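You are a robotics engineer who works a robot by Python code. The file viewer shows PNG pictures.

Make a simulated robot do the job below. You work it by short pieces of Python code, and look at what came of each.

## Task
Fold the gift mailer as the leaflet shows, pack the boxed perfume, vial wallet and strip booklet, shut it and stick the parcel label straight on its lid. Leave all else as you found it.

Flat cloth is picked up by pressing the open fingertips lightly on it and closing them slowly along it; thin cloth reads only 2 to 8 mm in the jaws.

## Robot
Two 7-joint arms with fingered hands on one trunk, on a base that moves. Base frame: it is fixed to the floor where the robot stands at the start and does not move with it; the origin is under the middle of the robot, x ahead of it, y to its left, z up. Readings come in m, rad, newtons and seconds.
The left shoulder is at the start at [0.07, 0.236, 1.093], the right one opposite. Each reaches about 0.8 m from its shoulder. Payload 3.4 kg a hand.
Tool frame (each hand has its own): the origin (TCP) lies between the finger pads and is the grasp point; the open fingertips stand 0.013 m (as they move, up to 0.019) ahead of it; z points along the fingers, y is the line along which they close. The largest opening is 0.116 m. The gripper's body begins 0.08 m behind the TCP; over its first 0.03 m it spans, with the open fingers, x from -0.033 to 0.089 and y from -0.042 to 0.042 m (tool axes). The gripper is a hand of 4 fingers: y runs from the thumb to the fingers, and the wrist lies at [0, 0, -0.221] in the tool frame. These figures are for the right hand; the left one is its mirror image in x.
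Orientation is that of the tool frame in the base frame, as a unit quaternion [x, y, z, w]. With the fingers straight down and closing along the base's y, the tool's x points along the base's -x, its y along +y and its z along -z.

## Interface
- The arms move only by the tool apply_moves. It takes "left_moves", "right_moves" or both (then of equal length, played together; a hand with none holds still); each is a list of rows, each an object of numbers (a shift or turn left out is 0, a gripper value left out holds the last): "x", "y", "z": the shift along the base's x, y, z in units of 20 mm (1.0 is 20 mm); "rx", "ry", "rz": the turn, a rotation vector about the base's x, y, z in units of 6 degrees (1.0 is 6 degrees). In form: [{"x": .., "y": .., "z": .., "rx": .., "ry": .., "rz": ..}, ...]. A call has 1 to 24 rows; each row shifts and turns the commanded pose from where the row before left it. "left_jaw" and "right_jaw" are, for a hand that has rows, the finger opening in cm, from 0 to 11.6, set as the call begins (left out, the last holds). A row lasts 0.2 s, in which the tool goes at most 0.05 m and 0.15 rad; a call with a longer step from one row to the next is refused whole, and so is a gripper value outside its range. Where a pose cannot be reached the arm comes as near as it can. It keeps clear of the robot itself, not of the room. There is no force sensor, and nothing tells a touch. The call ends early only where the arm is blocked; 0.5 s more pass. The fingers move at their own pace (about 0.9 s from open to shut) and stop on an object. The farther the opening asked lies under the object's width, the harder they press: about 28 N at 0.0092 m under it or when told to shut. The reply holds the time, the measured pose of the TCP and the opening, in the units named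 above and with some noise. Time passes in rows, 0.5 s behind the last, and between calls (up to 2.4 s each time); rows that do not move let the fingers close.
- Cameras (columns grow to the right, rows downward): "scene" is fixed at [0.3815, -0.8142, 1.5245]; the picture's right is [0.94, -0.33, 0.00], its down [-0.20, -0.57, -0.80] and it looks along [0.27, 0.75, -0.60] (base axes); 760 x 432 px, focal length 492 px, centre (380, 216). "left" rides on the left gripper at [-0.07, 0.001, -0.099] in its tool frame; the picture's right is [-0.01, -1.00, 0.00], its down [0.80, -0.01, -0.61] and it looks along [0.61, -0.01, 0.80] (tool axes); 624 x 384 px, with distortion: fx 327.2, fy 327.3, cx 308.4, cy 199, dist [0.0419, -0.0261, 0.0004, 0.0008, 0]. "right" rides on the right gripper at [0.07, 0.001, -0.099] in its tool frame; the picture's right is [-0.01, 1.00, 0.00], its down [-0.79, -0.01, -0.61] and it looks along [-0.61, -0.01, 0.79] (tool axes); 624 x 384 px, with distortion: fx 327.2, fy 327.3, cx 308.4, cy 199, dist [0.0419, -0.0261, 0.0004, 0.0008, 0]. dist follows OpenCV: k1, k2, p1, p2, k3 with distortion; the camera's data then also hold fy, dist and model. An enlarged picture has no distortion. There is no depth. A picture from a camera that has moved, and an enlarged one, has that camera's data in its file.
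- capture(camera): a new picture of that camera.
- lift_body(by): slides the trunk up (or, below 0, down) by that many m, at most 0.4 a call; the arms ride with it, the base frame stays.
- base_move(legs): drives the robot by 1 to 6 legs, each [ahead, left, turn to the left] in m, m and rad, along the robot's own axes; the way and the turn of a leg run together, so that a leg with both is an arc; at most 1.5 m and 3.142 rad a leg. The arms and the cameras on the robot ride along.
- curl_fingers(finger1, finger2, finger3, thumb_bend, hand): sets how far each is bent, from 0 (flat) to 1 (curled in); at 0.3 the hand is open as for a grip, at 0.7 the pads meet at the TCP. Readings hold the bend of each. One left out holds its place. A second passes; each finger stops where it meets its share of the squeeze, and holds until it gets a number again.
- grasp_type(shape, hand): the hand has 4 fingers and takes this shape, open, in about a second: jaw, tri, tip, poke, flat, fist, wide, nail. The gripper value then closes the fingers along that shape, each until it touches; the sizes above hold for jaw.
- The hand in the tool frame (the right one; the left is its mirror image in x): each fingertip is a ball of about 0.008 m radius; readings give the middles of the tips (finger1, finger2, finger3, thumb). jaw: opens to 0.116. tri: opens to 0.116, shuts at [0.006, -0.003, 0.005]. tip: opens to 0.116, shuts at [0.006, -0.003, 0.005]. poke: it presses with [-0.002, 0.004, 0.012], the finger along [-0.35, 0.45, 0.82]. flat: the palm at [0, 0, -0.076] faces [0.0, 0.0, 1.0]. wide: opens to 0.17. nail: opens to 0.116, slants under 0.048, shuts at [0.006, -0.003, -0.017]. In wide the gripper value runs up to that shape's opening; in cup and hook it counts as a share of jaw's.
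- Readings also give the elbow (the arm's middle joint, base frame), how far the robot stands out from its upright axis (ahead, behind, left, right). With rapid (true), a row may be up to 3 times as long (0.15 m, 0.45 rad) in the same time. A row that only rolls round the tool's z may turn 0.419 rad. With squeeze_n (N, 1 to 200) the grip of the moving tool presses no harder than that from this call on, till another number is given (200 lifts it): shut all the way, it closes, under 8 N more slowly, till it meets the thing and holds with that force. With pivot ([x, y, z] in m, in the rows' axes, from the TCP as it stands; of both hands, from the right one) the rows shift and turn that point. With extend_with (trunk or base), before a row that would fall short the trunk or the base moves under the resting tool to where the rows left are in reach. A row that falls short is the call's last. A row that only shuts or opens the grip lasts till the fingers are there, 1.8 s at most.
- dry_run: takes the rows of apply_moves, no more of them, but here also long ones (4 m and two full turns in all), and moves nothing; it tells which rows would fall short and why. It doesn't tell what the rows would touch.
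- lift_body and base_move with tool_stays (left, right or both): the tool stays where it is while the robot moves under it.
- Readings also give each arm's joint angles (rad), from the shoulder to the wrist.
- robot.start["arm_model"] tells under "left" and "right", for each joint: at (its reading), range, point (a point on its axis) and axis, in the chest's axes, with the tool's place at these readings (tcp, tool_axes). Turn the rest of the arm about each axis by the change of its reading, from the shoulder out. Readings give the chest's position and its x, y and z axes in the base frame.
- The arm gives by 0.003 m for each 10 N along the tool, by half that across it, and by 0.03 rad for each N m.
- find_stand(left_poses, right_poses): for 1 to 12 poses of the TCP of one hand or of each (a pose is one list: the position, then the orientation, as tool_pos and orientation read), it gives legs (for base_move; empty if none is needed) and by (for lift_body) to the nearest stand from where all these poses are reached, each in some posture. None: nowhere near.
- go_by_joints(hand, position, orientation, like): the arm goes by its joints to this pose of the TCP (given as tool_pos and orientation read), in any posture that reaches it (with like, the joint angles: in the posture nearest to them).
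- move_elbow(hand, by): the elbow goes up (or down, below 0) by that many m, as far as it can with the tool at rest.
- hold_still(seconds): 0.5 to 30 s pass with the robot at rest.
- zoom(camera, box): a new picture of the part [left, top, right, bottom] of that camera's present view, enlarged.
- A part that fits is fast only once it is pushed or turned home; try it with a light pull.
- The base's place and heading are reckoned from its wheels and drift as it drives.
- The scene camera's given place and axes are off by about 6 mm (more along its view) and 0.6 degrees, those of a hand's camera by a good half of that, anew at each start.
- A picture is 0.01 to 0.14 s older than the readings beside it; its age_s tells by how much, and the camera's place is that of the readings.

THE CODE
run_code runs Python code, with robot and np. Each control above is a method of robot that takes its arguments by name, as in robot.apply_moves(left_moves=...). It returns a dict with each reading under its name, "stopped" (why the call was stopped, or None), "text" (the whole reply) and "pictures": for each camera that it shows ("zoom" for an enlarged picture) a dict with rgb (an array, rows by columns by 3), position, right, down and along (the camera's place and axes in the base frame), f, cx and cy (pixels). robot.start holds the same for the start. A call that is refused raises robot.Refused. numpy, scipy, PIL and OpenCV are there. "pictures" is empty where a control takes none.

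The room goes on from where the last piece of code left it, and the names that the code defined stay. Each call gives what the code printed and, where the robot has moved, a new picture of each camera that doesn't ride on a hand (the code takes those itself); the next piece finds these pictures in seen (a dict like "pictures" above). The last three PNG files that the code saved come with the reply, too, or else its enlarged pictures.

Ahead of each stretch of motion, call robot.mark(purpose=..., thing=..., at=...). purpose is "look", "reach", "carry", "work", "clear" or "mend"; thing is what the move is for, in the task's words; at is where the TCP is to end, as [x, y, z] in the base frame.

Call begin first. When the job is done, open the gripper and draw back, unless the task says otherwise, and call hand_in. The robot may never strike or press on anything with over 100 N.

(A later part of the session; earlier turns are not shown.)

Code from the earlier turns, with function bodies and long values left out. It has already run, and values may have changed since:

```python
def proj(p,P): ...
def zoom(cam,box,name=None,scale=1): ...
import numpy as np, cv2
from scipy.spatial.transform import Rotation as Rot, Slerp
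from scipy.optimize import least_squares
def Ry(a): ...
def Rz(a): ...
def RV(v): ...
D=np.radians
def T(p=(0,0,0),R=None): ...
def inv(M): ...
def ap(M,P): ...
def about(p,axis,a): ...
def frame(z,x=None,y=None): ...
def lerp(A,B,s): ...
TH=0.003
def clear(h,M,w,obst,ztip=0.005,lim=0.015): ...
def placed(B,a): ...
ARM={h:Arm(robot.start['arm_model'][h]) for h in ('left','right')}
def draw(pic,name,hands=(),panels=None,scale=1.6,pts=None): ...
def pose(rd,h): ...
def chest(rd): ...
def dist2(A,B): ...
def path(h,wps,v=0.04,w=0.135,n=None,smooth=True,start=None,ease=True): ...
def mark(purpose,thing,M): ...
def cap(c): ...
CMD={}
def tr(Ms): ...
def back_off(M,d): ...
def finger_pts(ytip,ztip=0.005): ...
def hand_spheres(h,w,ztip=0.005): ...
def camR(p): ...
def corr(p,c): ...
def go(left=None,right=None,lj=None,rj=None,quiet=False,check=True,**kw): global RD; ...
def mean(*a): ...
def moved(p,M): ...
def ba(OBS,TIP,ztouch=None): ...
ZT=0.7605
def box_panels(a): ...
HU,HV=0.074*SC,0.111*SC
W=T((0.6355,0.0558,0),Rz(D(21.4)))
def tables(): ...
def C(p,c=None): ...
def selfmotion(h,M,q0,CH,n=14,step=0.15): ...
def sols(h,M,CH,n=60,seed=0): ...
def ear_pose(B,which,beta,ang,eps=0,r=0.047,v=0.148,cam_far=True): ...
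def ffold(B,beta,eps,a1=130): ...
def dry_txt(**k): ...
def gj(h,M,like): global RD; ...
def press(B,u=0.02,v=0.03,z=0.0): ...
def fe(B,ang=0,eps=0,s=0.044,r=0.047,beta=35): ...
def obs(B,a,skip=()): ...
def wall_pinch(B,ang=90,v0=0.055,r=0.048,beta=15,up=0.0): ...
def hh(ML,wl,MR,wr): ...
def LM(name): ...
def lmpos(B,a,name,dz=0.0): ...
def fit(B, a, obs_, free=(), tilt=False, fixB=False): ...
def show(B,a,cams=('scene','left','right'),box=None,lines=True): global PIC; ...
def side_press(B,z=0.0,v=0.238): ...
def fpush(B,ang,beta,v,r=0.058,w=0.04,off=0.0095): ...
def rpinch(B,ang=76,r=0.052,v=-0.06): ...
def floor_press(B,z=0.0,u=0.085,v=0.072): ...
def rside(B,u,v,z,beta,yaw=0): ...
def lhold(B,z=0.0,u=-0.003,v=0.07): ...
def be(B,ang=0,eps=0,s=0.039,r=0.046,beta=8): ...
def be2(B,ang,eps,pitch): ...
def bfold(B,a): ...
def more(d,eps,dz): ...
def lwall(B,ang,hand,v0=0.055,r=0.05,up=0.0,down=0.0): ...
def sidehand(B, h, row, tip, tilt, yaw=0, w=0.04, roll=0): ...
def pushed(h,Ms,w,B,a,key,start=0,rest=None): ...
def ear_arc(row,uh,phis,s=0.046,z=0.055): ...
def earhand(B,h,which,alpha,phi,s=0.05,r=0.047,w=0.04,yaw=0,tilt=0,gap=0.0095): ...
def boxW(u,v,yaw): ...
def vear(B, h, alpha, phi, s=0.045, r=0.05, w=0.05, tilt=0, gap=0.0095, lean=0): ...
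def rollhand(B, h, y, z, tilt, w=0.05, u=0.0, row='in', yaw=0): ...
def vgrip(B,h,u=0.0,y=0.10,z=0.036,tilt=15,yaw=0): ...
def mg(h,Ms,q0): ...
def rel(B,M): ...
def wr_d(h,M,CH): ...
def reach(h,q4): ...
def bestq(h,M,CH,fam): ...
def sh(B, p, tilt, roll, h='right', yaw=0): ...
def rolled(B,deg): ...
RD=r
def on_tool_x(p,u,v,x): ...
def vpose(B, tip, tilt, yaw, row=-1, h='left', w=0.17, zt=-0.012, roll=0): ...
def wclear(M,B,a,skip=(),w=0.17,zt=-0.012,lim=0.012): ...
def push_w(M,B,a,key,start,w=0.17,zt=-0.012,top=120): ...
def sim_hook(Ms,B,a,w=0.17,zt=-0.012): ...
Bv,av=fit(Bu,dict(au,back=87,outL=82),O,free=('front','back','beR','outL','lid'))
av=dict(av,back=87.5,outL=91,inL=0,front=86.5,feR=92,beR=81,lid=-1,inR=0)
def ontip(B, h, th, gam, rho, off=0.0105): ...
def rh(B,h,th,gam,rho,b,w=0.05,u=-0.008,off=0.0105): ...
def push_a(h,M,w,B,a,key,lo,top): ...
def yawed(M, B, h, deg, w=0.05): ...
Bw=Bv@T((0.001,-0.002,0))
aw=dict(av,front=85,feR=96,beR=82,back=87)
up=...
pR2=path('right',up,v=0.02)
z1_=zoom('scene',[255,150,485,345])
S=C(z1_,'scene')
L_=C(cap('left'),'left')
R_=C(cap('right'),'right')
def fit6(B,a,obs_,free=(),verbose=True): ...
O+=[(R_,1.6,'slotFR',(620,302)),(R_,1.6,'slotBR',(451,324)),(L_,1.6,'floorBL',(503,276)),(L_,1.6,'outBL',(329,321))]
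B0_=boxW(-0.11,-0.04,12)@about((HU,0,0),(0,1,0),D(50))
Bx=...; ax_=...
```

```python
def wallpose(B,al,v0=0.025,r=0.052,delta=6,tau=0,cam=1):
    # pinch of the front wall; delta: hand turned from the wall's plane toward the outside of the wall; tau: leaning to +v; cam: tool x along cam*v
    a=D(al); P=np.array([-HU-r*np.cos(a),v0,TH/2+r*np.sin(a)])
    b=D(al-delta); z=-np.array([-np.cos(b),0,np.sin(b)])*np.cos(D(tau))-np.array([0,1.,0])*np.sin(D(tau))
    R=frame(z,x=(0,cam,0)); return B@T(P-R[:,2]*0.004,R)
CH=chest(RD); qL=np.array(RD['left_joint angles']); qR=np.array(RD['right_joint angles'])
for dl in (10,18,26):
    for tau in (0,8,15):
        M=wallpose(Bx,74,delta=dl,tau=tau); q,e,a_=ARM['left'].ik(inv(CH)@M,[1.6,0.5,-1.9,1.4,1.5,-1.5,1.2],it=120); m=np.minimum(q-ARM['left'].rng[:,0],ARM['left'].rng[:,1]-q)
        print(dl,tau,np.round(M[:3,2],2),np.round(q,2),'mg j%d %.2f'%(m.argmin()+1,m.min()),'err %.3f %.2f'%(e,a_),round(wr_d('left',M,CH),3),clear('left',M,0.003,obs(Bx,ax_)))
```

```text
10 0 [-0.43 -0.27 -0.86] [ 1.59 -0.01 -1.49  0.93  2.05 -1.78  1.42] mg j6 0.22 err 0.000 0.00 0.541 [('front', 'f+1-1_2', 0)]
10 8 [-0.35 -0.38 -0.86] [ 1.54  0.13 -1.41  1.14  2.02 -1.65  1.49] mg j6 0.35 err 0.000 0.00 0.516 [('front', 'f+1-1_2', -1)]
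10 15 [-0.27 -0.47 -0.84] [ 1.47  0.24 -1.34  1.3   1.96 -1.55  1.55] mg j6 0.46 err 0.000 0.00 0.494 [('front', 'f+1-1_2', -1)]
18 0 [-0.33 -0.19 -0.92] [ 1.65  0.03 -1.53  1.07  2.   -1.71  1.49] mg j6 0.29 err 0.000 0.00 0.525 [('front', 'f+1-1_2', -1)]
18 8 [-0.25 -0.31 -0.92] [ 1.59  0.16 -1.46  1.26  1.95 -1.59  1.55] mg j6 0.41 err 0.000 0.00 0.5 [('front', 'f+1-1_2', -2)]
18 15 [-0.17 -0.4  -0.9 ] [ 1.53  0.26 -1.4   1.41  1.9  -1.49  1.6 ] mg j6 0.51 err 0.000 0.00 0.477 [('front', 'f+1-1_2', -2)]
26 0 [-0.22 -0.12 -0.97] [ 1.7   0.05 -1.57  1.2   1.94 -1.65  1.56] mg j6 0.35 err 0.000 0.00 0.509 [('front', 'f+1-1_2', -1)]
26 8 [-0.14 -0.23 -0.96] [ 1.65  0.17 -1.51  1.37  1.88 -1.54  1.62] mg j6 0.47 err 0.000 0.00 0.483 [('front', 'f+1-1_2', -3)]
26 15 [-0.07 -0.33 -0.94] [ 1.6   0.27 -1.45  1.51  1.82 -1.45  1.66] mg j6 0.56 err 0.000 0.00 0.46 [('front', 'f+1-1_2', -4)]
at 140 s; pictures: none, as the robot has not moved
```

```python
Gw=wallpose(Bx,74,v0=0.02,r=0.052,delta=12,tau=4)
preG=back_off(wallpose(Bx,74,v0=0.02,r=0.052,delta=6,tau=4),0.06); preG[:3,:3]=Gw[:3,:3]
L0=CMD['left']; wv=lambda d: T(W[:3,:3]@np.array(d,float))
l1=wv((0.004,0.045,0.0))@L0
l2=wv((-0.005,0.095,0.05))@lerp(L0,preG,0.12); l2[:3,3]=(wv((-0.005,0.095,0.045))@L0)[:3,3]
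l3=lerp(L0,preG,0.45); l3[:3,3]=ap(W,[-0.115,0.185,ZT+0.20])
l4=lerp(L0,preG,0.8); l4[:3,3]=ap(W,[-0.11,0.075,ZT+0.275])
pL=path('left',[l1,l2,l3,l4,preG],v=0.04,w=0.14); print(len(pL))
for M in pL: print(np.round(ap(inv(W),M[:3,3])-[0,0,ZT],3),round(wr_d('left',M,CH),3),clear('left',M,0.13,obs(Bx,ax_),ztip=0.001,lim=0.02))
Bg2=boxW(-0.127,-0.025,-9.5)
Rw=yawed(rollhand(Bg2,'right',0.30,-0.035,14,u=-0.018),Bg2,'right',24)
ra=wv((-0.03,-0.03,-0.02))@CMD['right']
pR=path('right',[ra,Rw],v=0.03,w=0.12); print(len(pR))
for M in pR: print(np.round(ap(inv(W),M[:3,3])-[0,0,ZT],3),round(wr_d('right',M,CH),3),clear('right',M,0.05,obs(Bx,ax_),lim=0.02))
print(dry_txt(left=pL,right=pR+[pR[-1]]*(len(pL)-len(pR)))); o,qs=mg('left',pL,qL); print(o,np.round(qs[-1],2))
```

```text
15
[-0.111  0.099  0.041] 0.466 [('table', 'pod', 4), ('wingL', 'f+1+1_2', 11), ('inL', 'f-1+1_1', 5)]
[-0.112  0.137  0.047] 0.465 [('table', 'pod', 12), ('inL', 'f-1+1_2', 9)]
[-0.118  0.165  0.075] 0.442 [('inL', 'f-1+1_2', 15)]
[-0.117  0.176  0.11 ] 0.421 []
[-0.116  0.181  0.146] 0.408 []
[-0.115  0.184  0.179] 0.404 []
[-0.115  0.184  0.207] 0.407 []
[-0.114  0.166  0.233] 0.415 []
[-0.112  0.134  0.256] 0.43 []
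[-0.111  0.098  0.272] 0.451 []
[-0.11   0.058  0.274] 0.475 []
[-0.11   0.019  0.267] 0.498 []
[-0.11  -0.018  0.253] 0.521 []
[-0.111 -0.053  0.235] 0.542 []
[-0.112 -0.073  0.222] 0.554 []
7
[-0.18  -0.262  0.07 ] 0.459 [('outR', 'f-1+1_1', 18)]
[-0.198 -0.28   0.056] 0.465 []
[-0.204 -0.297  0.033] 0.478 []
[-0.208 -0.311  0.007] 0.488 []
[-0.208 -0.32  -0.02 ] 0.498 []
[-0.205 -0.326 -0.049] 0.508 []
[-0.201 -0.329 -0.066] 0.515 []
every row is in reach
['j6:0.60', 'j6:0.52', 'j6:0.52', 'j6:0.54', 'j6:0.53', 'j6:0.50', 'j6:0.45', 'j6:0.40', 'j6:0.36', 'j6:0.31', 'j6:0.27', 'j6:0.24', 'j6:0.21', 'j6:0.18', 'j6:0.17'] [ 1.68 -0.02 -1.44  0.8   2.06 -1.84  1.35]
at 140 s; pictures: scene
```

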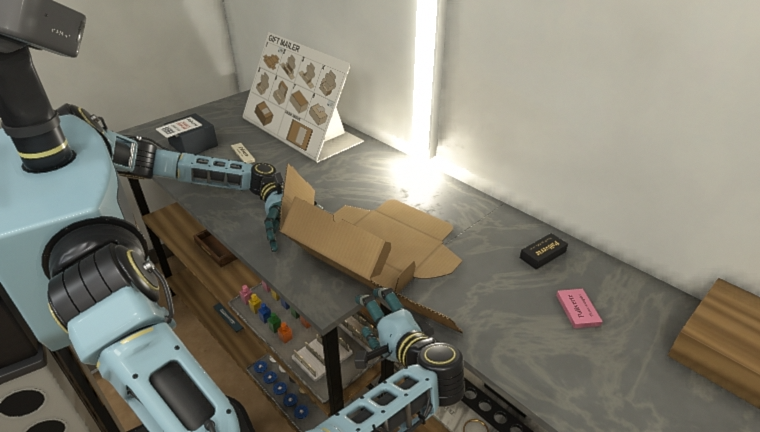

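```python
l1=wv((0.0,0.055,0.002))@L0
l2[:3,3]=(wv((-0.01,0.115,0.045))@L0)[:3,3]; l3[:3,3]=ap(W,[-0.118,0.20,ZT+0.20])
pL=path('left',[l1,l2,l3,l4,preG],v=0.04,w=0.14)
mark('mend','gift mailer: front wall, to set the box upright',preG)
go(left=pL,right=pR)
show(Bx,ax_,box=[255,140,485,345])
```

```text
left pos [ 0.5591 -0.053   0.9828] err mm [0.9 0.  0.2] deg [0.  0.  0.1] w 0.136 q [ 1.6  -0.02 -1.27  0.84  1.9  -1.9   1.4 ]
right pos [ 0.5707 -0.3216  0.6973] err mm [2.8 2.  2.6] deg [0.2 0.2 0.2] w 0.0504 q [-0.06  0.9  -0.3   1.18  2.49 -1.23 -2.04]
t 144.3 stopped None chest z 1.0929
at 144 s; pictures: scene, v_scene.png, v_left.png, v_right.png
```

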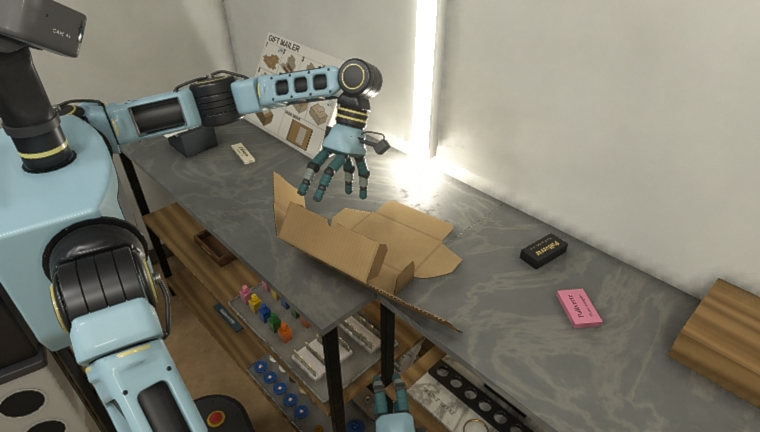

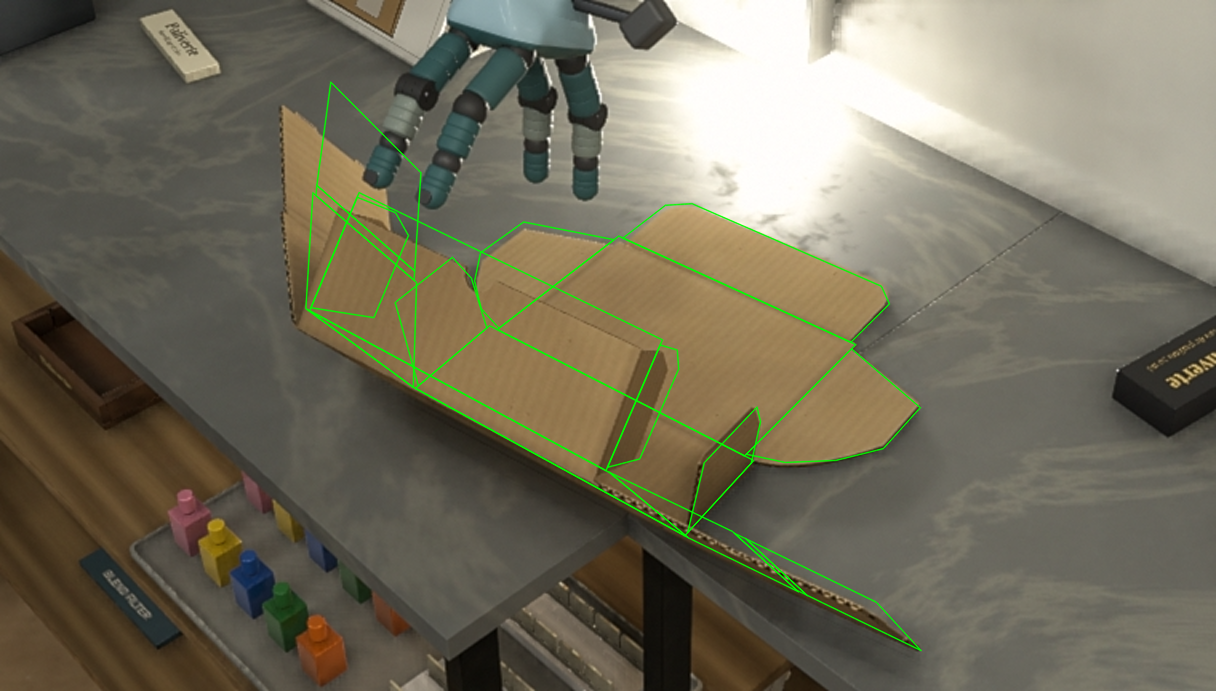

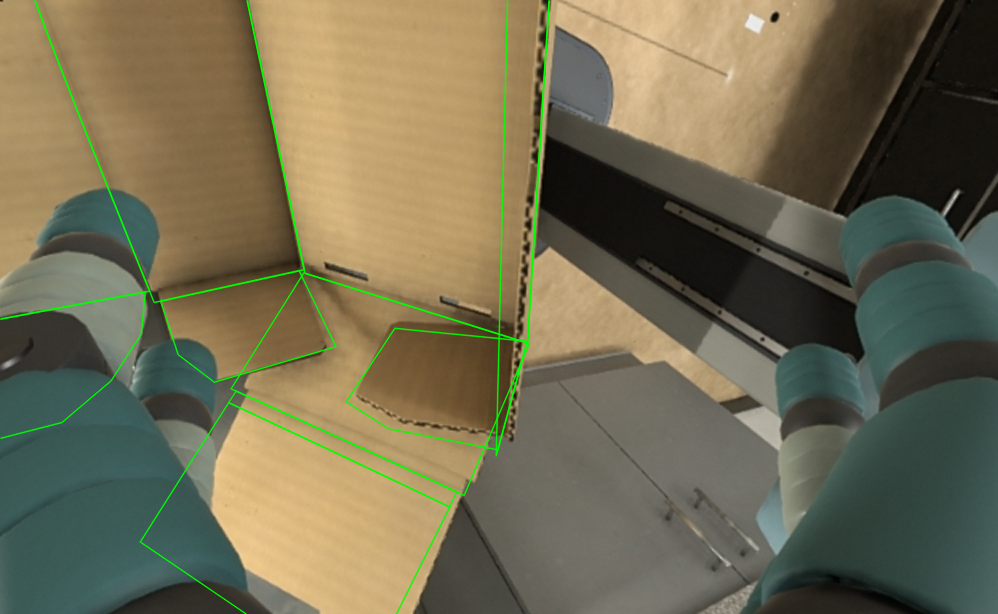

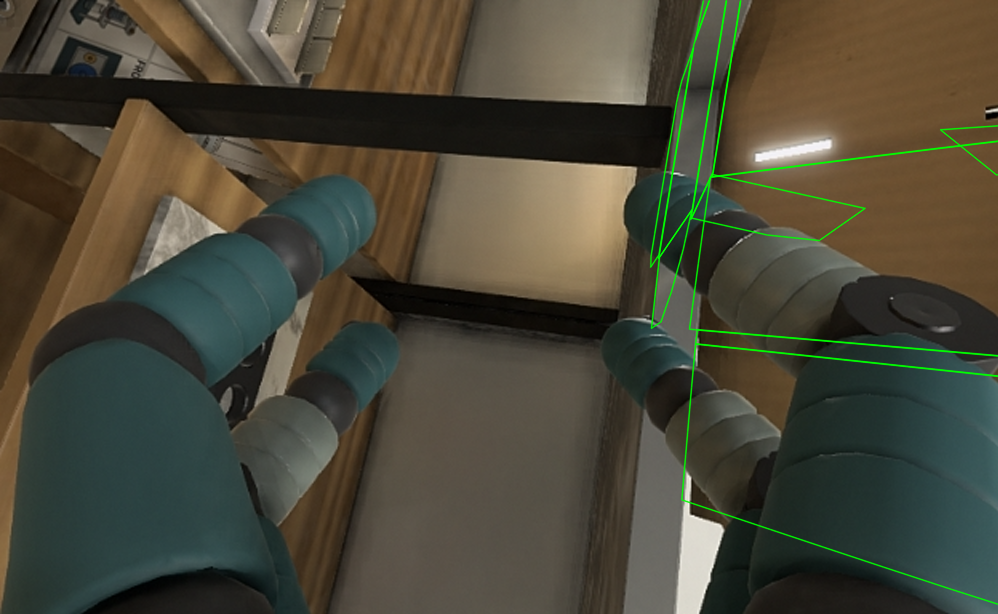

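```python
S,L_=PIC['scene'],PIC['left']
O=[(S,1.6,n,uv) for n,uv in dict(frontTopL=(345,212),frontTopR=(641,351),floorFL=(297,326),floorFR=(595,481),notchR=(498,282),lidTopL=(618,241),wingAL=(524,227),wingAR=(918,408),beAR=(754,407),beLowR=(699,463),inFL=(280,105),inBR=(919,651)).items()]
O+=[(L_,1.6,'slotBL',(346,271)),(L_,1.6,'slotFL',(465,306)),(L_,1.6,'frontTopL',(511,436)),(L_,1.6,'feAL',(358,396)),(L_,1.6,'beLowL',(330,347)),(L_,1.6,'outFL',(475,480)),(L_,1.6,'backTopL',(152,293))]
By,ay=fit6(Bx,dict(ax_,outL=45),O,free=('front','back','outL','feL','beL','beR'))
Gw=wallpose(By,ay['front'],v0=0.02,r=0.05,delta=12,tau=4)
def box_between(B0,B1,sp,sy):
    # pitch about the back crease by share sp, place and yaw of that crease by share sy
    out=[]
    for B in (B0,B1):
        X=inv(W)@B; y,p,r=Rot.from_matrix(X[:3,:3]).as_euler('ZYX'); out.append(np.r_[ap(X,[HU,0,0])[:2],y,p])
    c=out[0][:3]*(1-sy)+out[1][:3]*sy; p=out[0][3]*(1-sp)+out[1][3]*sp
    return W@T((c[0],c[1],ZT),Rz(c[2])@Ry(p))@T((-HU,0,0))
sm=lambda x: np.clip(x,0,1)**2*(3-2*np.clip(x,0,1))
n=16; Bs_=[]; pL2=[]
for i in range(1,n+1):
    t=i/n; B_=box_between(By,Bg2,sm(t),sm((t-0.12)/0.75)); Bs_.append(B_)
    al=ay['front']+(78-ay['front'])*t
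    pL2.append(T((0,0,0.001))@wallpose(B_,al,v0=0.02,r=0.05,delta=12-19*sm(t),tau=4))
mid=back_off(wallpose(By,ay['front'],v0=0.02,r=0.05,delta=6,tau=4),0.03); mid[:3,:3]=Gw[:3,:3]
pL1=path('left',[mid,Gw],v=0.015); print(len(pL1),[clear('left',M,0.04,obs(By,ay)) for M in pL1])
for M,B_ in zip(pL2,Bs_):
    X=inv(W)@B_; print(np.round(Rot.from_matrix(X[:3,:3]).as_euler('ZYX',degrees=True)[:2]),np.round(M[:3,2],2),round(wr_d('left',M,CH),3),clear('right',CMD['right'],0.05,placed(B_,dict(ay,back=55)),lim=0.03))
print(max(dist2(A,B_)[0] for A,B_ in zip(pL2,pL2[1:])),max(dist2(A,B_)[1] for A,B_ in zip(pL2,pL2[1:])))
print(dry_txt(left=pL1+pL2))
```

```text
box W [-0.1396 -0.0986  0.0591] yaw/pitch/roll [13.4 53.7  0.5] {'front': 72.4, 'back': 56.5, 'lid': -3.9, 'beR': 82.0, 'inR': 0.0, 'feR': 102.4, 'feL': 87.1, 'beL': 76.4, 'outL': 47.1, 'inL': 3.0, 'outR': 2.4}
resid [('frontTopL', 2.6), ('frontTopR', 1.1), ('floorFL', 1.9), ('floorFR', 1.8), ('notchR', 0.3), ('lidTopL', 1.0), ('wingAL', 1.3), ('wingAR', 1.8), ('beAR', 1.9), ('beLowR', 1.4), ('inFL', 1.4), ('inBR', 0.2), ('slotBL', 1.3), ('slotFL', 0.3), ('frontTopL', 1.7), ('feAL', 0.1), ('beLowL', 0.4), ('outFL', 0.6), ('backTopL', 2.2)]
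6 [[], [], [], [], [], []]
[13. 53.] [-0.29 -0.29 -0.91] 0.503 []
[13. 51.] [-0.28 -0.28 -0.92] 0.499 []
[13. 49.] [-0.27 -0.27 -0.93] 0.492 []
[12. 45.] [-0.25 -0.24 -0.94] 0.483 []
[10. 41.] [-0.22 -0.22 -0.95] 0.472 []
[ 7. 37.] [-0.2  -0.19 -0.96] 0.459 []
[ 5. 32.] [-0.16 -0.16 -0.97] 0.443 []
[ 2. 27.] [-0.12 -0.13 -0.98] 0.426 []
[-1. 22.] [-0.08 -0.11 -0.99] 0.409 []
[-4. 17.] [-0.04 -0.09 -1.  ] 0.392 []
[-6. 12.] [-0.   -0.07 -1.  ] 0.377 []
[-8.  8.] [ 0.03 -0.06 -1.  ] 0.364 []
[-9.  5.] [ 0.06 -0.06 -1.  ] 0.355 []
[-10.   2.] [ 0.09 -0.05 -0.99] 0.349 []
[-10.   1.] [ 0.1  -0.05 -0.99] 0.346 []
[-10.   0.] [ 0.1  -0.05 -0.99] 0.346 []
0.017145481997824067 0.07071450224911083
every row is in reach
at 144 s; pictures: scene
```

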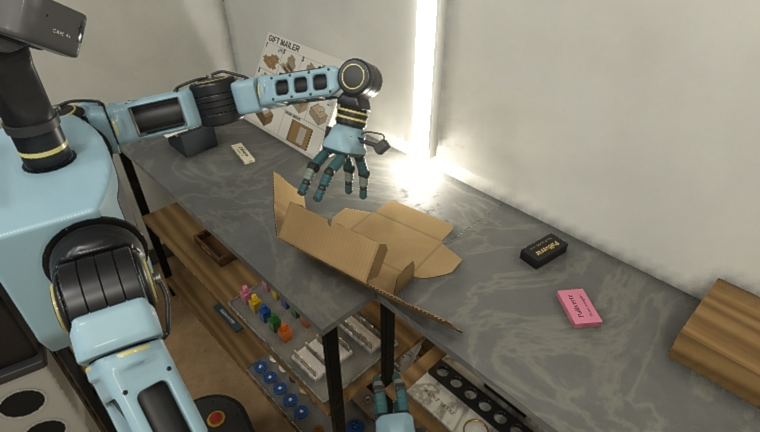

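```python
mark('mend','gift mailer: front wall',Gw)
go(left=pL1,lj=0.03,quiet=True)
go(left=[Gw]*3,lj=0.0,squeeze_n=28)
print(RD['left_fingertips'],RD['left_bend'])
show(By,ay,box=[255,140,485,345],cams=('scene','left'))
```

```text
left pos [ 0.5224 -0.0782  0.9252] err mm [ 1.9 -0.8  0.4] deg [-0.2  0.3 -0.1] w 0.0002 q [ 1.5   0.1  -1.35  1.22  1.86 -1.7   1.57]
t 148.0 stopped None chest z 1.092
[[-0.0184, 0.008, 0.0037], [0.0185, 0.0064, 0.0042], [0.0194, -0.0047, 0.003], [-0.0197, -0.0043, 0.0028]] [0.7, 0.71, 0.71, 0.72]
at 148 s; pictures: scene, v_scene.png, v_left.png
```

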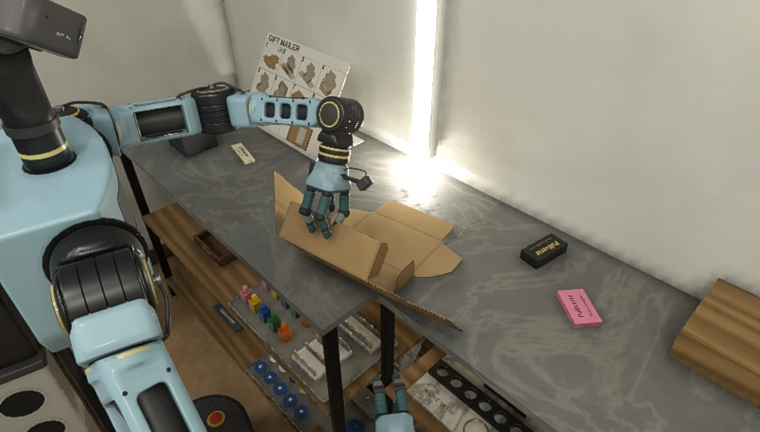

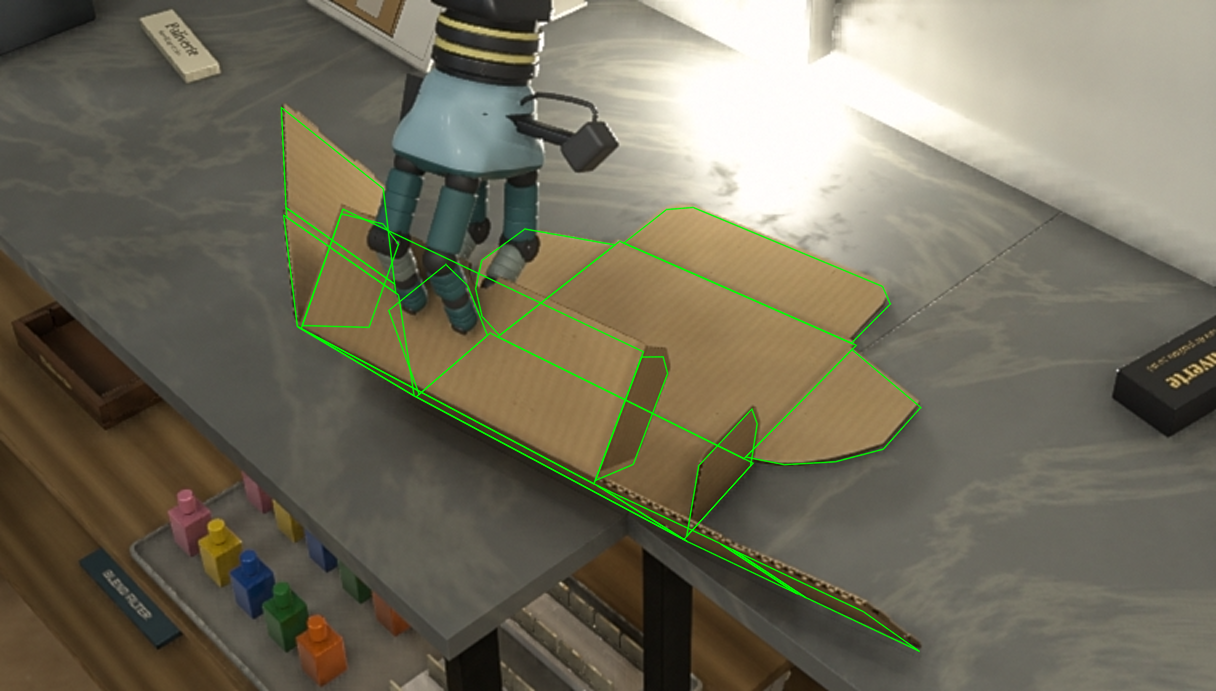

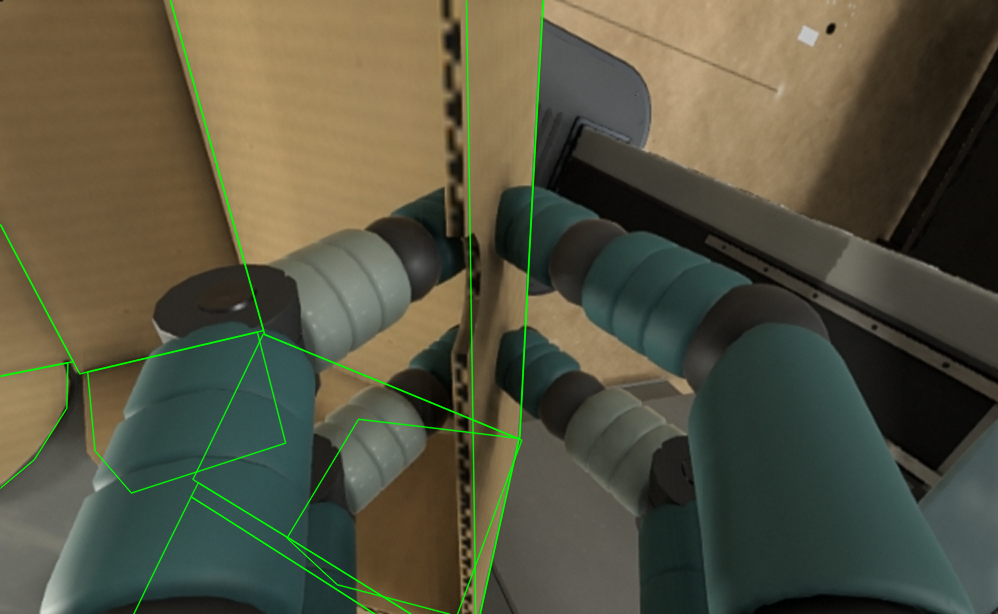

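```python
mark('mend','gift mailer: set it back on its floor',pL2[-1])
go(left=pL2)
ay2=dict(ay,front=78,back=50,lid=0,outR=0,inL=0)
show(Bg2,ay2,box=[230,140,470,400])
```

```text
left pos [ 0.4403 -0.0127  0.814 ] err mm [ 1.7 -1.1 -1.9] deg [ 0.2  0.1 -0.1] w 0.0003 q [ 1.44  0.48 -1.63  2.07  1.32 -1.46  1.59]
t 151.7 stopped None chest z 1.0892
at 152 s; pictures: scene, v_scene.png, v_left.png, v_right.png
```

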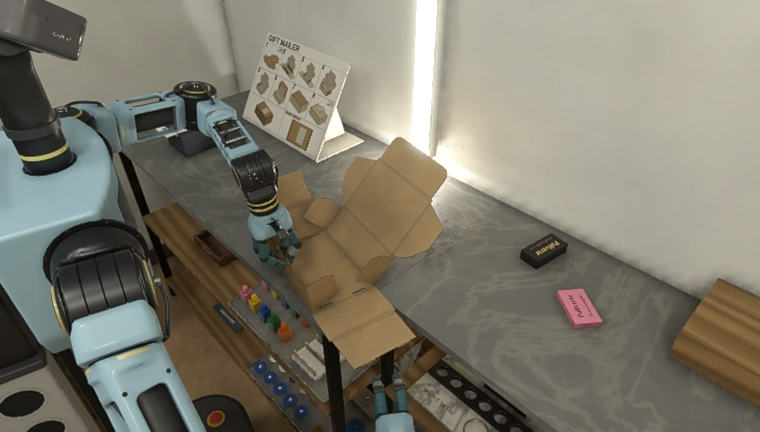

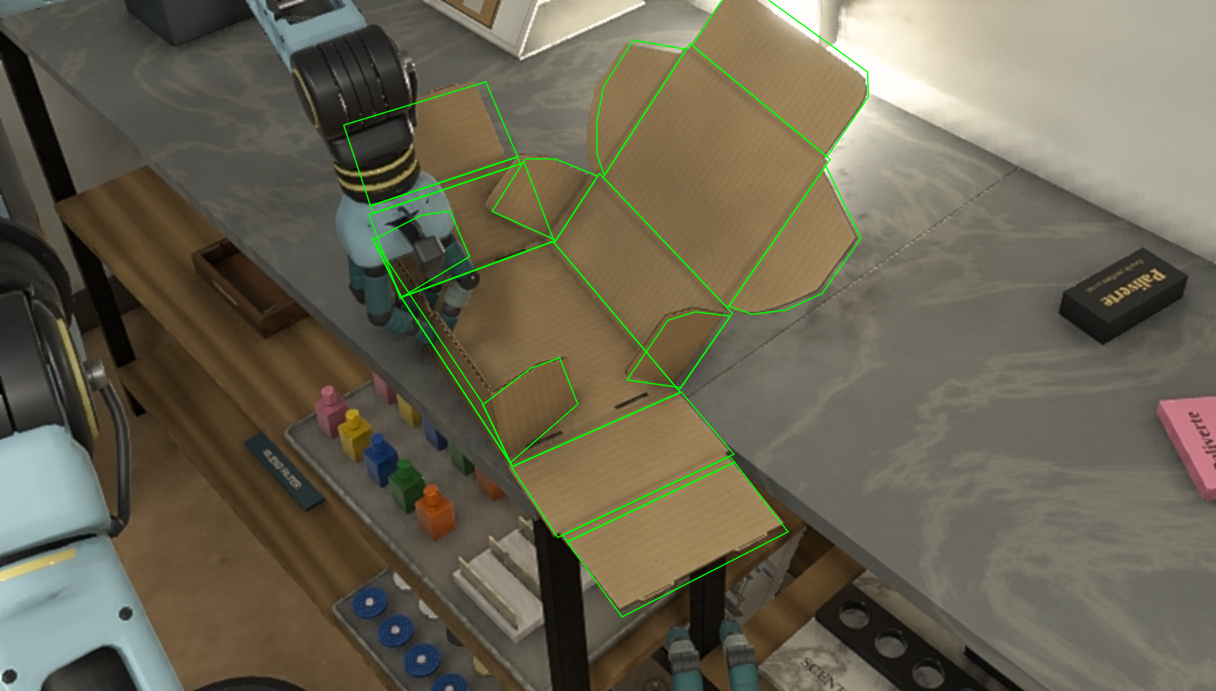

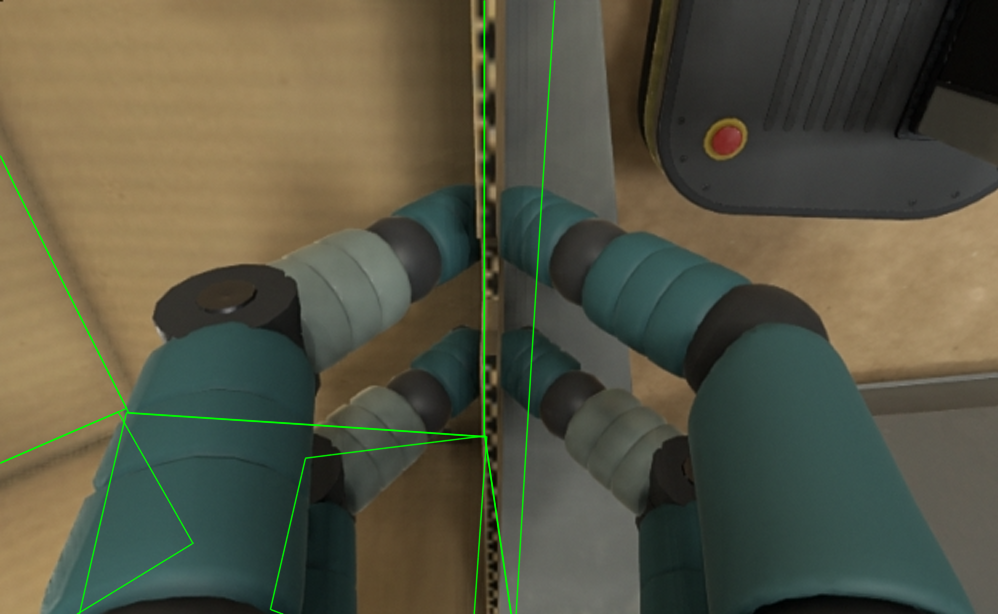

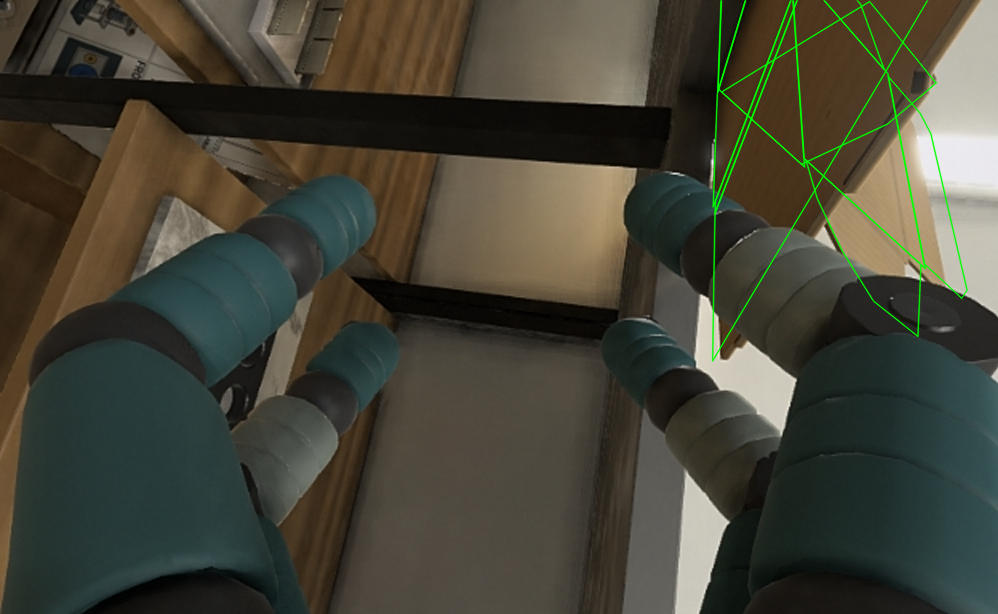

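```python
S,L_,R_=PIC['scene'],PIC['left'],PIC['right']
O=[(S,1.6,n,uv) for n,uv in dict(frontTopR=(491,393),floorFR=(511,460),slotBR=(631,401),slotFR=(546,440),lidTopL=(686,47),lidTopR=(826,159),wingAR=(856,238),beAR=(664,315),beLowR=(624,372),feAR=(565,357),inBL=(481,84),inBR=(785,526),inFR=(619,609),beLowL=(485,206),floorBR=(679,390),floorBL=(551,242)).items()]
O+=[(R_,1.6,'inBR',(723,357))]
Bz,az=fit6(Bg2,ay2,O,free=('front','back','outL','outR','beL','beR','feR'))
Bz0,az0=fit(Bg2,ay2,O,free=('front','back','outL','outR','beL','beR','feR'))
print(rel(Bz0,pose(RD,'left')),rel(Bz0,CMD['left']),rel(Bz0,CMD['right']))
```

```text
box W [-1.291e-01 -2.230e-02  1.000e-04] yaw/pitch/roll [-9.1  1.2 -0.4] {'front': 84.2, 'back': 50.3, 'lid': 0.0, 'beR': 84.2, 'inR': 0.0, 'feR': 103.3, 'feL': 87.1, 'beL': 69.8, 'outL': 45.5, 'inL': 0.0, 'outR': 1.2}
resid [('frontTopR', 1.2), ('floorFR', 2.6), ('slotBR', 3.8), ('slotFR', 1.1), ('lidTopL', 1.6), ('lidTopR', 0.6), ('wingAR', 1.5), ('beAR', 1.1), ('beLowR', 0.3), ('feAR', 0.8), ('inBL', 0.2), ('inBR', 0.3), ('inFR', 0.5), ('beLowL', 2.6), ('floorBR', 2.9), ('floorBL', 2.3), ('inBR', 1.0)]
box W [-0.1288 -0.0225  0.7605] yaw -9.2 tilt [-0.  0.] {'front': 85.3, 'back': 49.3, 'lid': 0.0, 'beR': 83.4, 'inR': 0.0, 'feR': 103.8, 'feL': 87.1, 'beL': 71.1, 'outL': 44.8, 'inL': 0.0, 'outR': 1.2}
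resid mm {'frontTopR': 0.7, 'floorFR': 3.3, 'slotBR': 3.6, 'slotFR': 1.4, 'lidTopL': 3.5, 'lidTopR': 0.9, 'wingAR': 1.4, 'beAR': 1.0, 'beLowR': 0.2, 'feAR': 0.7, 'inBL': 1.8, 'inBR': 1.1, 'inFR': 1.5, 'beLowL': 3.6, 'floorBR': 3.0, 'floorBL': 2.1}
[-0.082  0.017  0.054] z[ 0.09 -0.07 -0.99] [-0.083  0.019  0.055] z[ 0.09 -0.07 -0.99] [-0.023 -0.314 -0.066] z[ 0.4   0.88 -0.24]
at 152 s; pictures: none, as the robot has not moved
```

```python
Bz0=T((0,0,0))@Bz0; az=dict(az0,outR=0,front=85)
def rv(B,u,y,z,tilt,yaw,row=-1,w=0.05,zt=0.005): return vpose(B,(u,-y,z),tilt,yaw,row=row,h='right',w=w,zt=zt)
def arc(th,d,off=0.0105): t=D(th); return 0.1145+d*np.cos(t)+off*np.sin(t),0.0015+d*np.sin(t)-off*np.cos(t)
u0=rv(Bz0,-0.045,0.29,-0.034,13,-20); u1=rv(Bz0,-0.042,0.252,-0.027,12,-18)
ups=[rv(Bz0,u,*arc(th,d),tl,yw) for u,th,d,tl,yw in ((-0.04,0,0.138,11,-16),(-0.036,12,0.136,12,-12),(-0.028,26,0.13,13,-8),(-0.012,40,0.118,15,-3),(0.008,52,0.10,15,0))]
pR=path('right',[u0,u1],v=0.03,w=0.2); n0=len(pR)
pR=path('right',[u0,u1]+ups,v=0.02,w=0.2)
for M in pR:
    th=push_a('right',M,0.05,Bz0,az,'outR',-3,80)
    print(rel(Bz0,M),round(wr_d('right',M,CH),3),th,clear('right',M,0.05,obs(Bz0,dict(az,outR=max(0,th+1))),lim=0.018))
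print(dry_txt(right=pR)); o,qs=mg('right',pR,np.array(RD['right_joint angles'])); print(o,np.round(qs[-1],2))
```

```text
[-0.022 -0.314 -0.066] z[ 0.41  0.88 -0.24] 0.514 -3 []
[-0.021 -0.314 -0.066] z[ 0.43  0.87 -0.24] 0.511 -3 []
[-0.021 -0.314 -0.065] z[ 0.44  0.86 -0.25] 0.509 -3 []
[-0.02  -0.314 -0.065] z[ 0.44  0.86 -0.25] 0.506 -3 []
[-0.019 -0.314 -0.064] z[ 0.44  0.86 -0.26] 0.505 -3 []
[-0.019 -0.314 -0.063] z[ 0.44  0.86 -0.27] 0.504 -3 []
[-0.018 -0.313 -0.061] z[ 0.42  0.87 -0.27] 0.506 -3 []
[-0.018 -0.312 -0.057] z[ 0.38  0.89 -0.25] 0.512 -3 []
[-0.016 -0.3   -0.05 ] z[ 0.33  0.92 -0.22] 0.517 -3 []
[-0.014 -0.281 -0.048] z[ 0.32  0.92 -0.21] 0.509 -3 [('inR', 'f+1-1_1', 17)]
[-0.012 -0.27  -0.036] z[ 0.29  0.94 -0.2 ] 0.505 -2 [('inR', 'f+1-1_1', 4)]
[-0.009 -0.269 -0.017] z[ 0.25  0.95 -0.19] 0.501 5 [('inR', 'f+1-1_1', 2)]
[-0.006 -0.265  0.002] z[ 0.2   0.96 -0.21] 0.496 12 [('inR', 'f+1-1_1', 2)]
[-0.001 -0.258  0.019] z[ 0.17  0.96 -0.22] 0.491 19 [('inR', 'f+1-1_2', 2)]
[ 0.005 -0.247  0.034] z[ 0.13  0.97 -0.23] 0.487 27 [('inR', 'f+1-1_2', 2)]
[ 0.013 -0.234  0.046] z[ 0.08  0.97 -0.25] 0.487 34 [('inR', 'f+1-1_2', 1)]
[ 0.023 -0.219  0.053] z[ 0.04  0.96 -0.26] 0.49 41 [('inR', 'f+1-1_2', 2)]
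[ 0.034 -0.204  0.056] z[ 0.01  0.97 -0.26] 0.497 47 [('spR', 'f+1-1_2', 15), ('inR', 'f+1-1_2', 1)]
[ 0.041 -0.194  0.057] z[-0.    0.97 -0.26] 0.502 51 [('outR', 'f+1+1_2', 16), ('spR', 'f+1-1_2', 9), ('inR', 'f+1-1_2', 1)]
every row is in reach
['j6:0.53', 'j6:0.53', 'j6:0.54', 'j6:0.55', 'j6:0.56', 'j6:0.56', 'j6:0.55', 'j6:0.51', 'j6:0.47', 'j6:0.50', 'j6:0.50', 'j6:0.48', 'j6:0.47', 'j6:0.46', 'j6:0.46', 'j6:0.46', 'j6:0.46', 'j6:0.46', 'j6:0.45'] [ 0.41  0.65 -0.27  1.25  2.01 -1.55 -0.01]
at 152 s; pictures: scene
```

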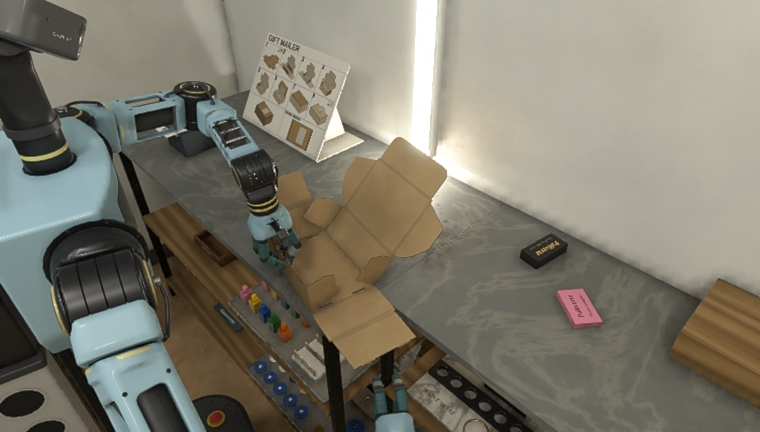

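```python
Lh=T((0,0,-0.006))@CMD['left']
pR=path('right',[u0,u1]+ups,v=0.02,w=0.27); print(len(pR))
mark('work','gift mailer: right side wall',pR[-1])
go(left=[lerp(CMD['left'],Lh,0.5),Lh],right=pR,rapid=True)
az['outR']=51
show(Bz0,az,box=[230,140,470,400])
```

```text
17
left pos [ 0.4398 -0.0119  0.8129] err mm [ 1.2 -0.3  3. ] deg [ 0.3 -0.  -0.1] w 0.0003 q [ 1.43  0.48 -1.64  2.06  1.3  -1.45  1.6 ]
right pos [ 0.6056 -0.1923  0.8201] err mm [0.8 0.9 2.8] deg [-0.2  0.2  0.1] w 0.0498 q [ 0.5   0.81 -0.56  1.26  2.25 -1.42 -0.08]
t 155.9 stopped None chest z 1.0934
at 156 s; pictures: scene, v_scene.png, v_left.png, v_right.png
```

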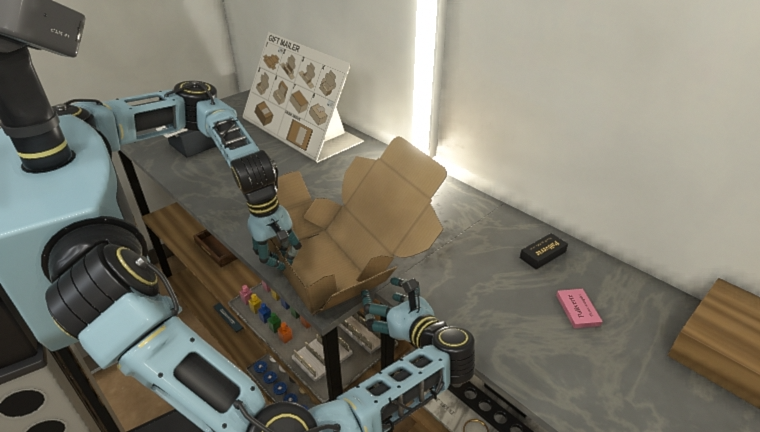

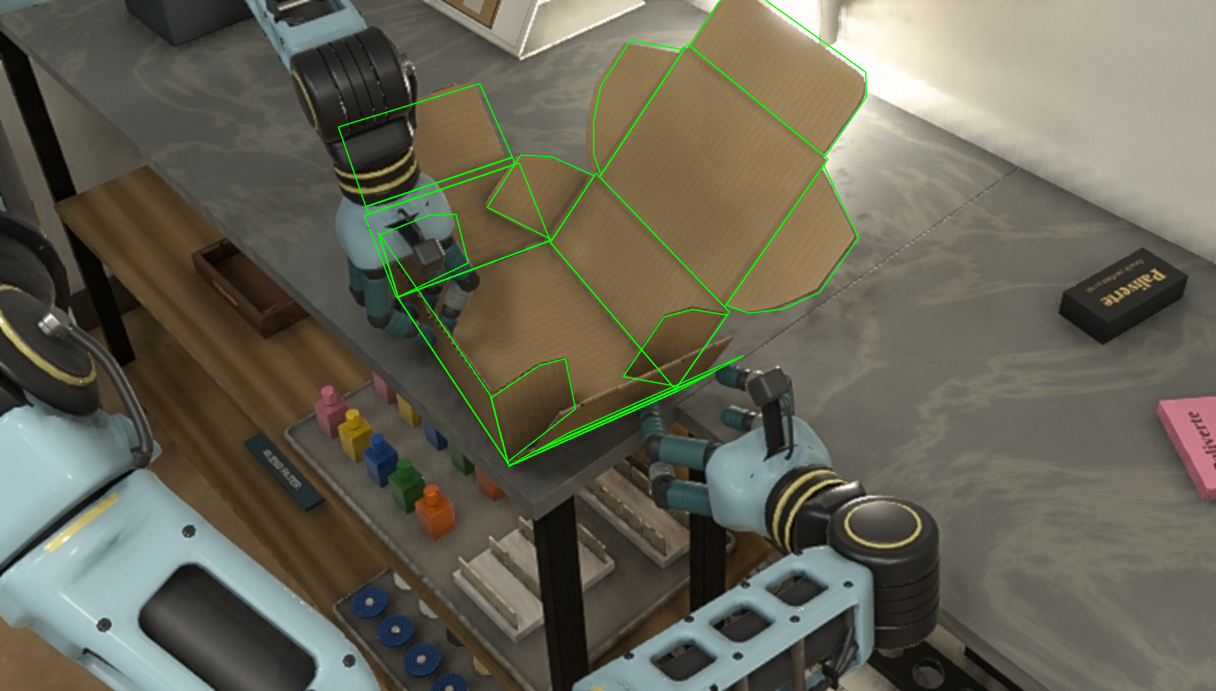

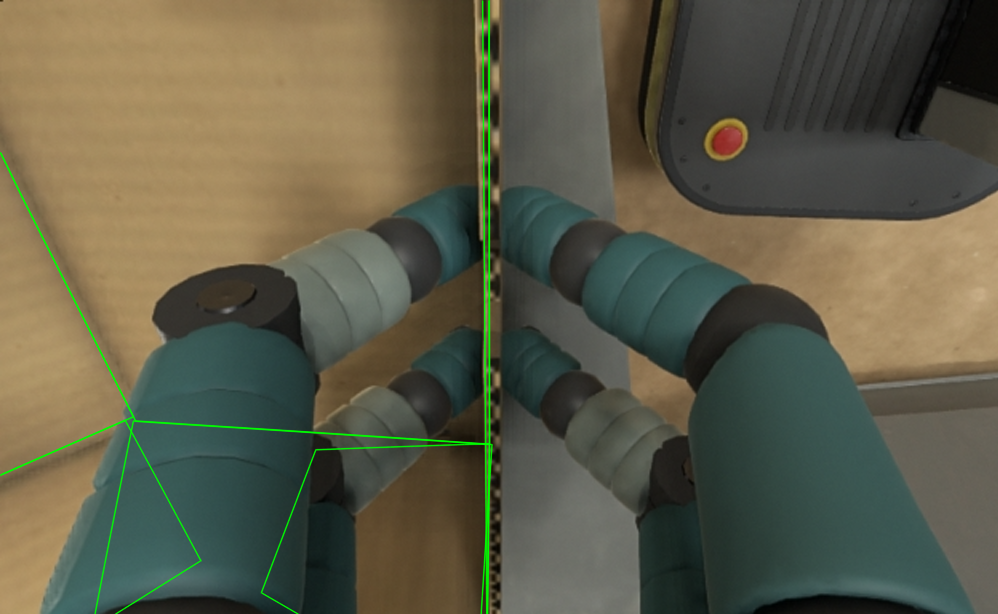

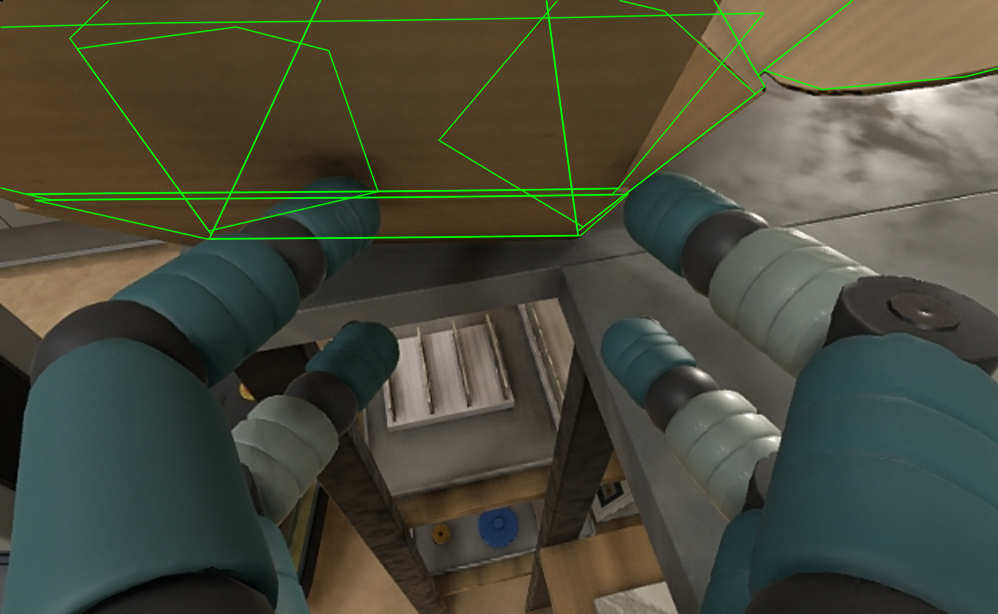

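```python
mark('work','gift mailer: right side wall and back wall',CMD['right'])
r=robot.grasp_type(shape='wide',hand='right'); RD=r; print(r['right_fingertips'])
def sim_hook2(h,Ms,B,a,w=0.17,zt=-0.012):
    k='L' if h=='left' else 'R'; a=dict(a); a['be'+k]=90
    for M in Ms:
        last=None
        while a['back']<100:
            pl_=placed(B,a); c=clear(h,M,w,{n:pl_[n] for n in ('back','lid','wing'+k,'be'+k)},ztip=zt,lim=-0.0003)
            if not c: break
            last=c; a['back']+=1
        th=100
        while th>30:
            pl_=placed(B,{**a,'out'+k:th})
            if clear(h,M,w,{n+k:pl_[n+k] for n in ('out','sp','in')},ztip=zt,lim=0): break
            th-=1
        a['out'+k]=th+1
        tp=ap(inv(B)@M,[[sx*0.019,sy*(w/2+0.008),zt] for sx in (-1,1) for sy in (1,-1)]); up=tp[np.argsort(-tp[:,2])[:2]]
        print(np.round(up[np.argsort(-up[:,0])],3).tolist(),'lowz %.3f'%tp[:,2].min(),round(wr_d(h,M,CH),3),'back',round(a['back']),last,'out',th,clear(h,M,w,obs(B,a,('out'+k,'sp'+k,'in'+k,'back','lid','wing'+k,'be'+k)),ztip=zt,lim=0.007))
CH=chest(RD)
rw=lambda B,u,y,z,tl,yw,row=1: rv(B,u,y,z,tl,yw,row=row,w=0.17,zt=-0.012)
H=[rw(Bz0,0.146,0.165,0.068,15,3),rw(Bz0,0.149,0.13,0.055,15,7),rw(Bz0,0.146,0.103,0.053,15,9),rw(Bz0,0.128,0.100,0.056,14,9),rw(Bz0,0.112,0.098,0.06,12,9.5),rw(Bz0,0.095,0.100,0.064,9,8.5)]
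pH=path('right',H,v=0.012,w=0.1); print(len(pH))
sim_hook2('right',pH,Bz0,dict(az,front=87,feR=95)); print(dry_txt(right=pH))
show(Bz0,dict(az,outR=48),box=[230,140,470,400],cams=('scene','right'))
```

```text
[[0.0194, 0.0929, -0.0123], [-0.0182, 0.0933, -0.0121], [-0.0194, -0.0919, -0.0111], [0.0185, -0.0946, -0.0136]]
13
[[0.137, -0.194, 0.077], [-0.049, -0.195, 0.077]] lowz 0.040 0.505 back 49 None out 47 []
[[0.142, -0.182, 0.073], [-0.044, -0.187, 0.073]] lowz 0.036 0.51 back 49 None out 50 []
[[0.145, -0.169, 0.069], [-0.041, -0.178, 0.069]] lowz 0.033 0.515 back 49 None out 52 []
[[0.147, -0.156, 0.065], [-0.038, -0.169, 0.065]] lowz 0.028 0.52 back 49 None out 55 []
[[0.148, -0.144, 0.059], [-0.037, -0.161, 0.059]] lowz 0.022 0.526 back 49 None out 58 []
[[0.149, -0.13, 0.055], [-0.036, -0.153, 0.055]] lowz 0.018 0.53 back 49 None out 62 []
[[0.149, -0.117, 0.054], [-0.035, -0.143, 0.054]] lowz 0.017 0.532 back 49 None out 70 []
[[0.147, -0.104, 0.053], [-0.037, -0.133, 0.053]] lowz 0.016 0.531 back 49 None out 80 []
[[0.136, -0.101, 0.054], [-0.048, -0.13, 0.054]] lowz 0.018 0.522 back 54 [('back', 'f+1+1_1', -1), ('beR', 'f+1+1_1', 0)] out 83 []
[[0.124, -0.099, 0.057], [-0.059, -0.129, 0.057]] lowz 0.020 0.512 back 63 [('back', 'f+1+1_1', -1), ('beR', 'f+1+1_1', 0)] out 85 []
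[[0.113, -0.098, 0.06], [-0.07, -0.129, 0.06]] lowz 0.023 0.505 back 73 [('back', 'f+1+1_1', -1)] out 85 []
[[0.102, -0.099, 0.062], [-0.082, -0.128, 0.062]] lowz 0.025 0.497 back 83 [('back', 'f+1+1_1', -1)] out 83 []
[[0.095, -0.1, 0.064], [-0.089, -0.127, 0.064]] lowz 0.026 0.491 back 88 [('back', 'f+1+1_1', -1), ('beR', 'f+1+1_1', -1)] out 89 []
every row is in reach
at 157 s; pictures: scene, v_scene.png, v_right.png
```

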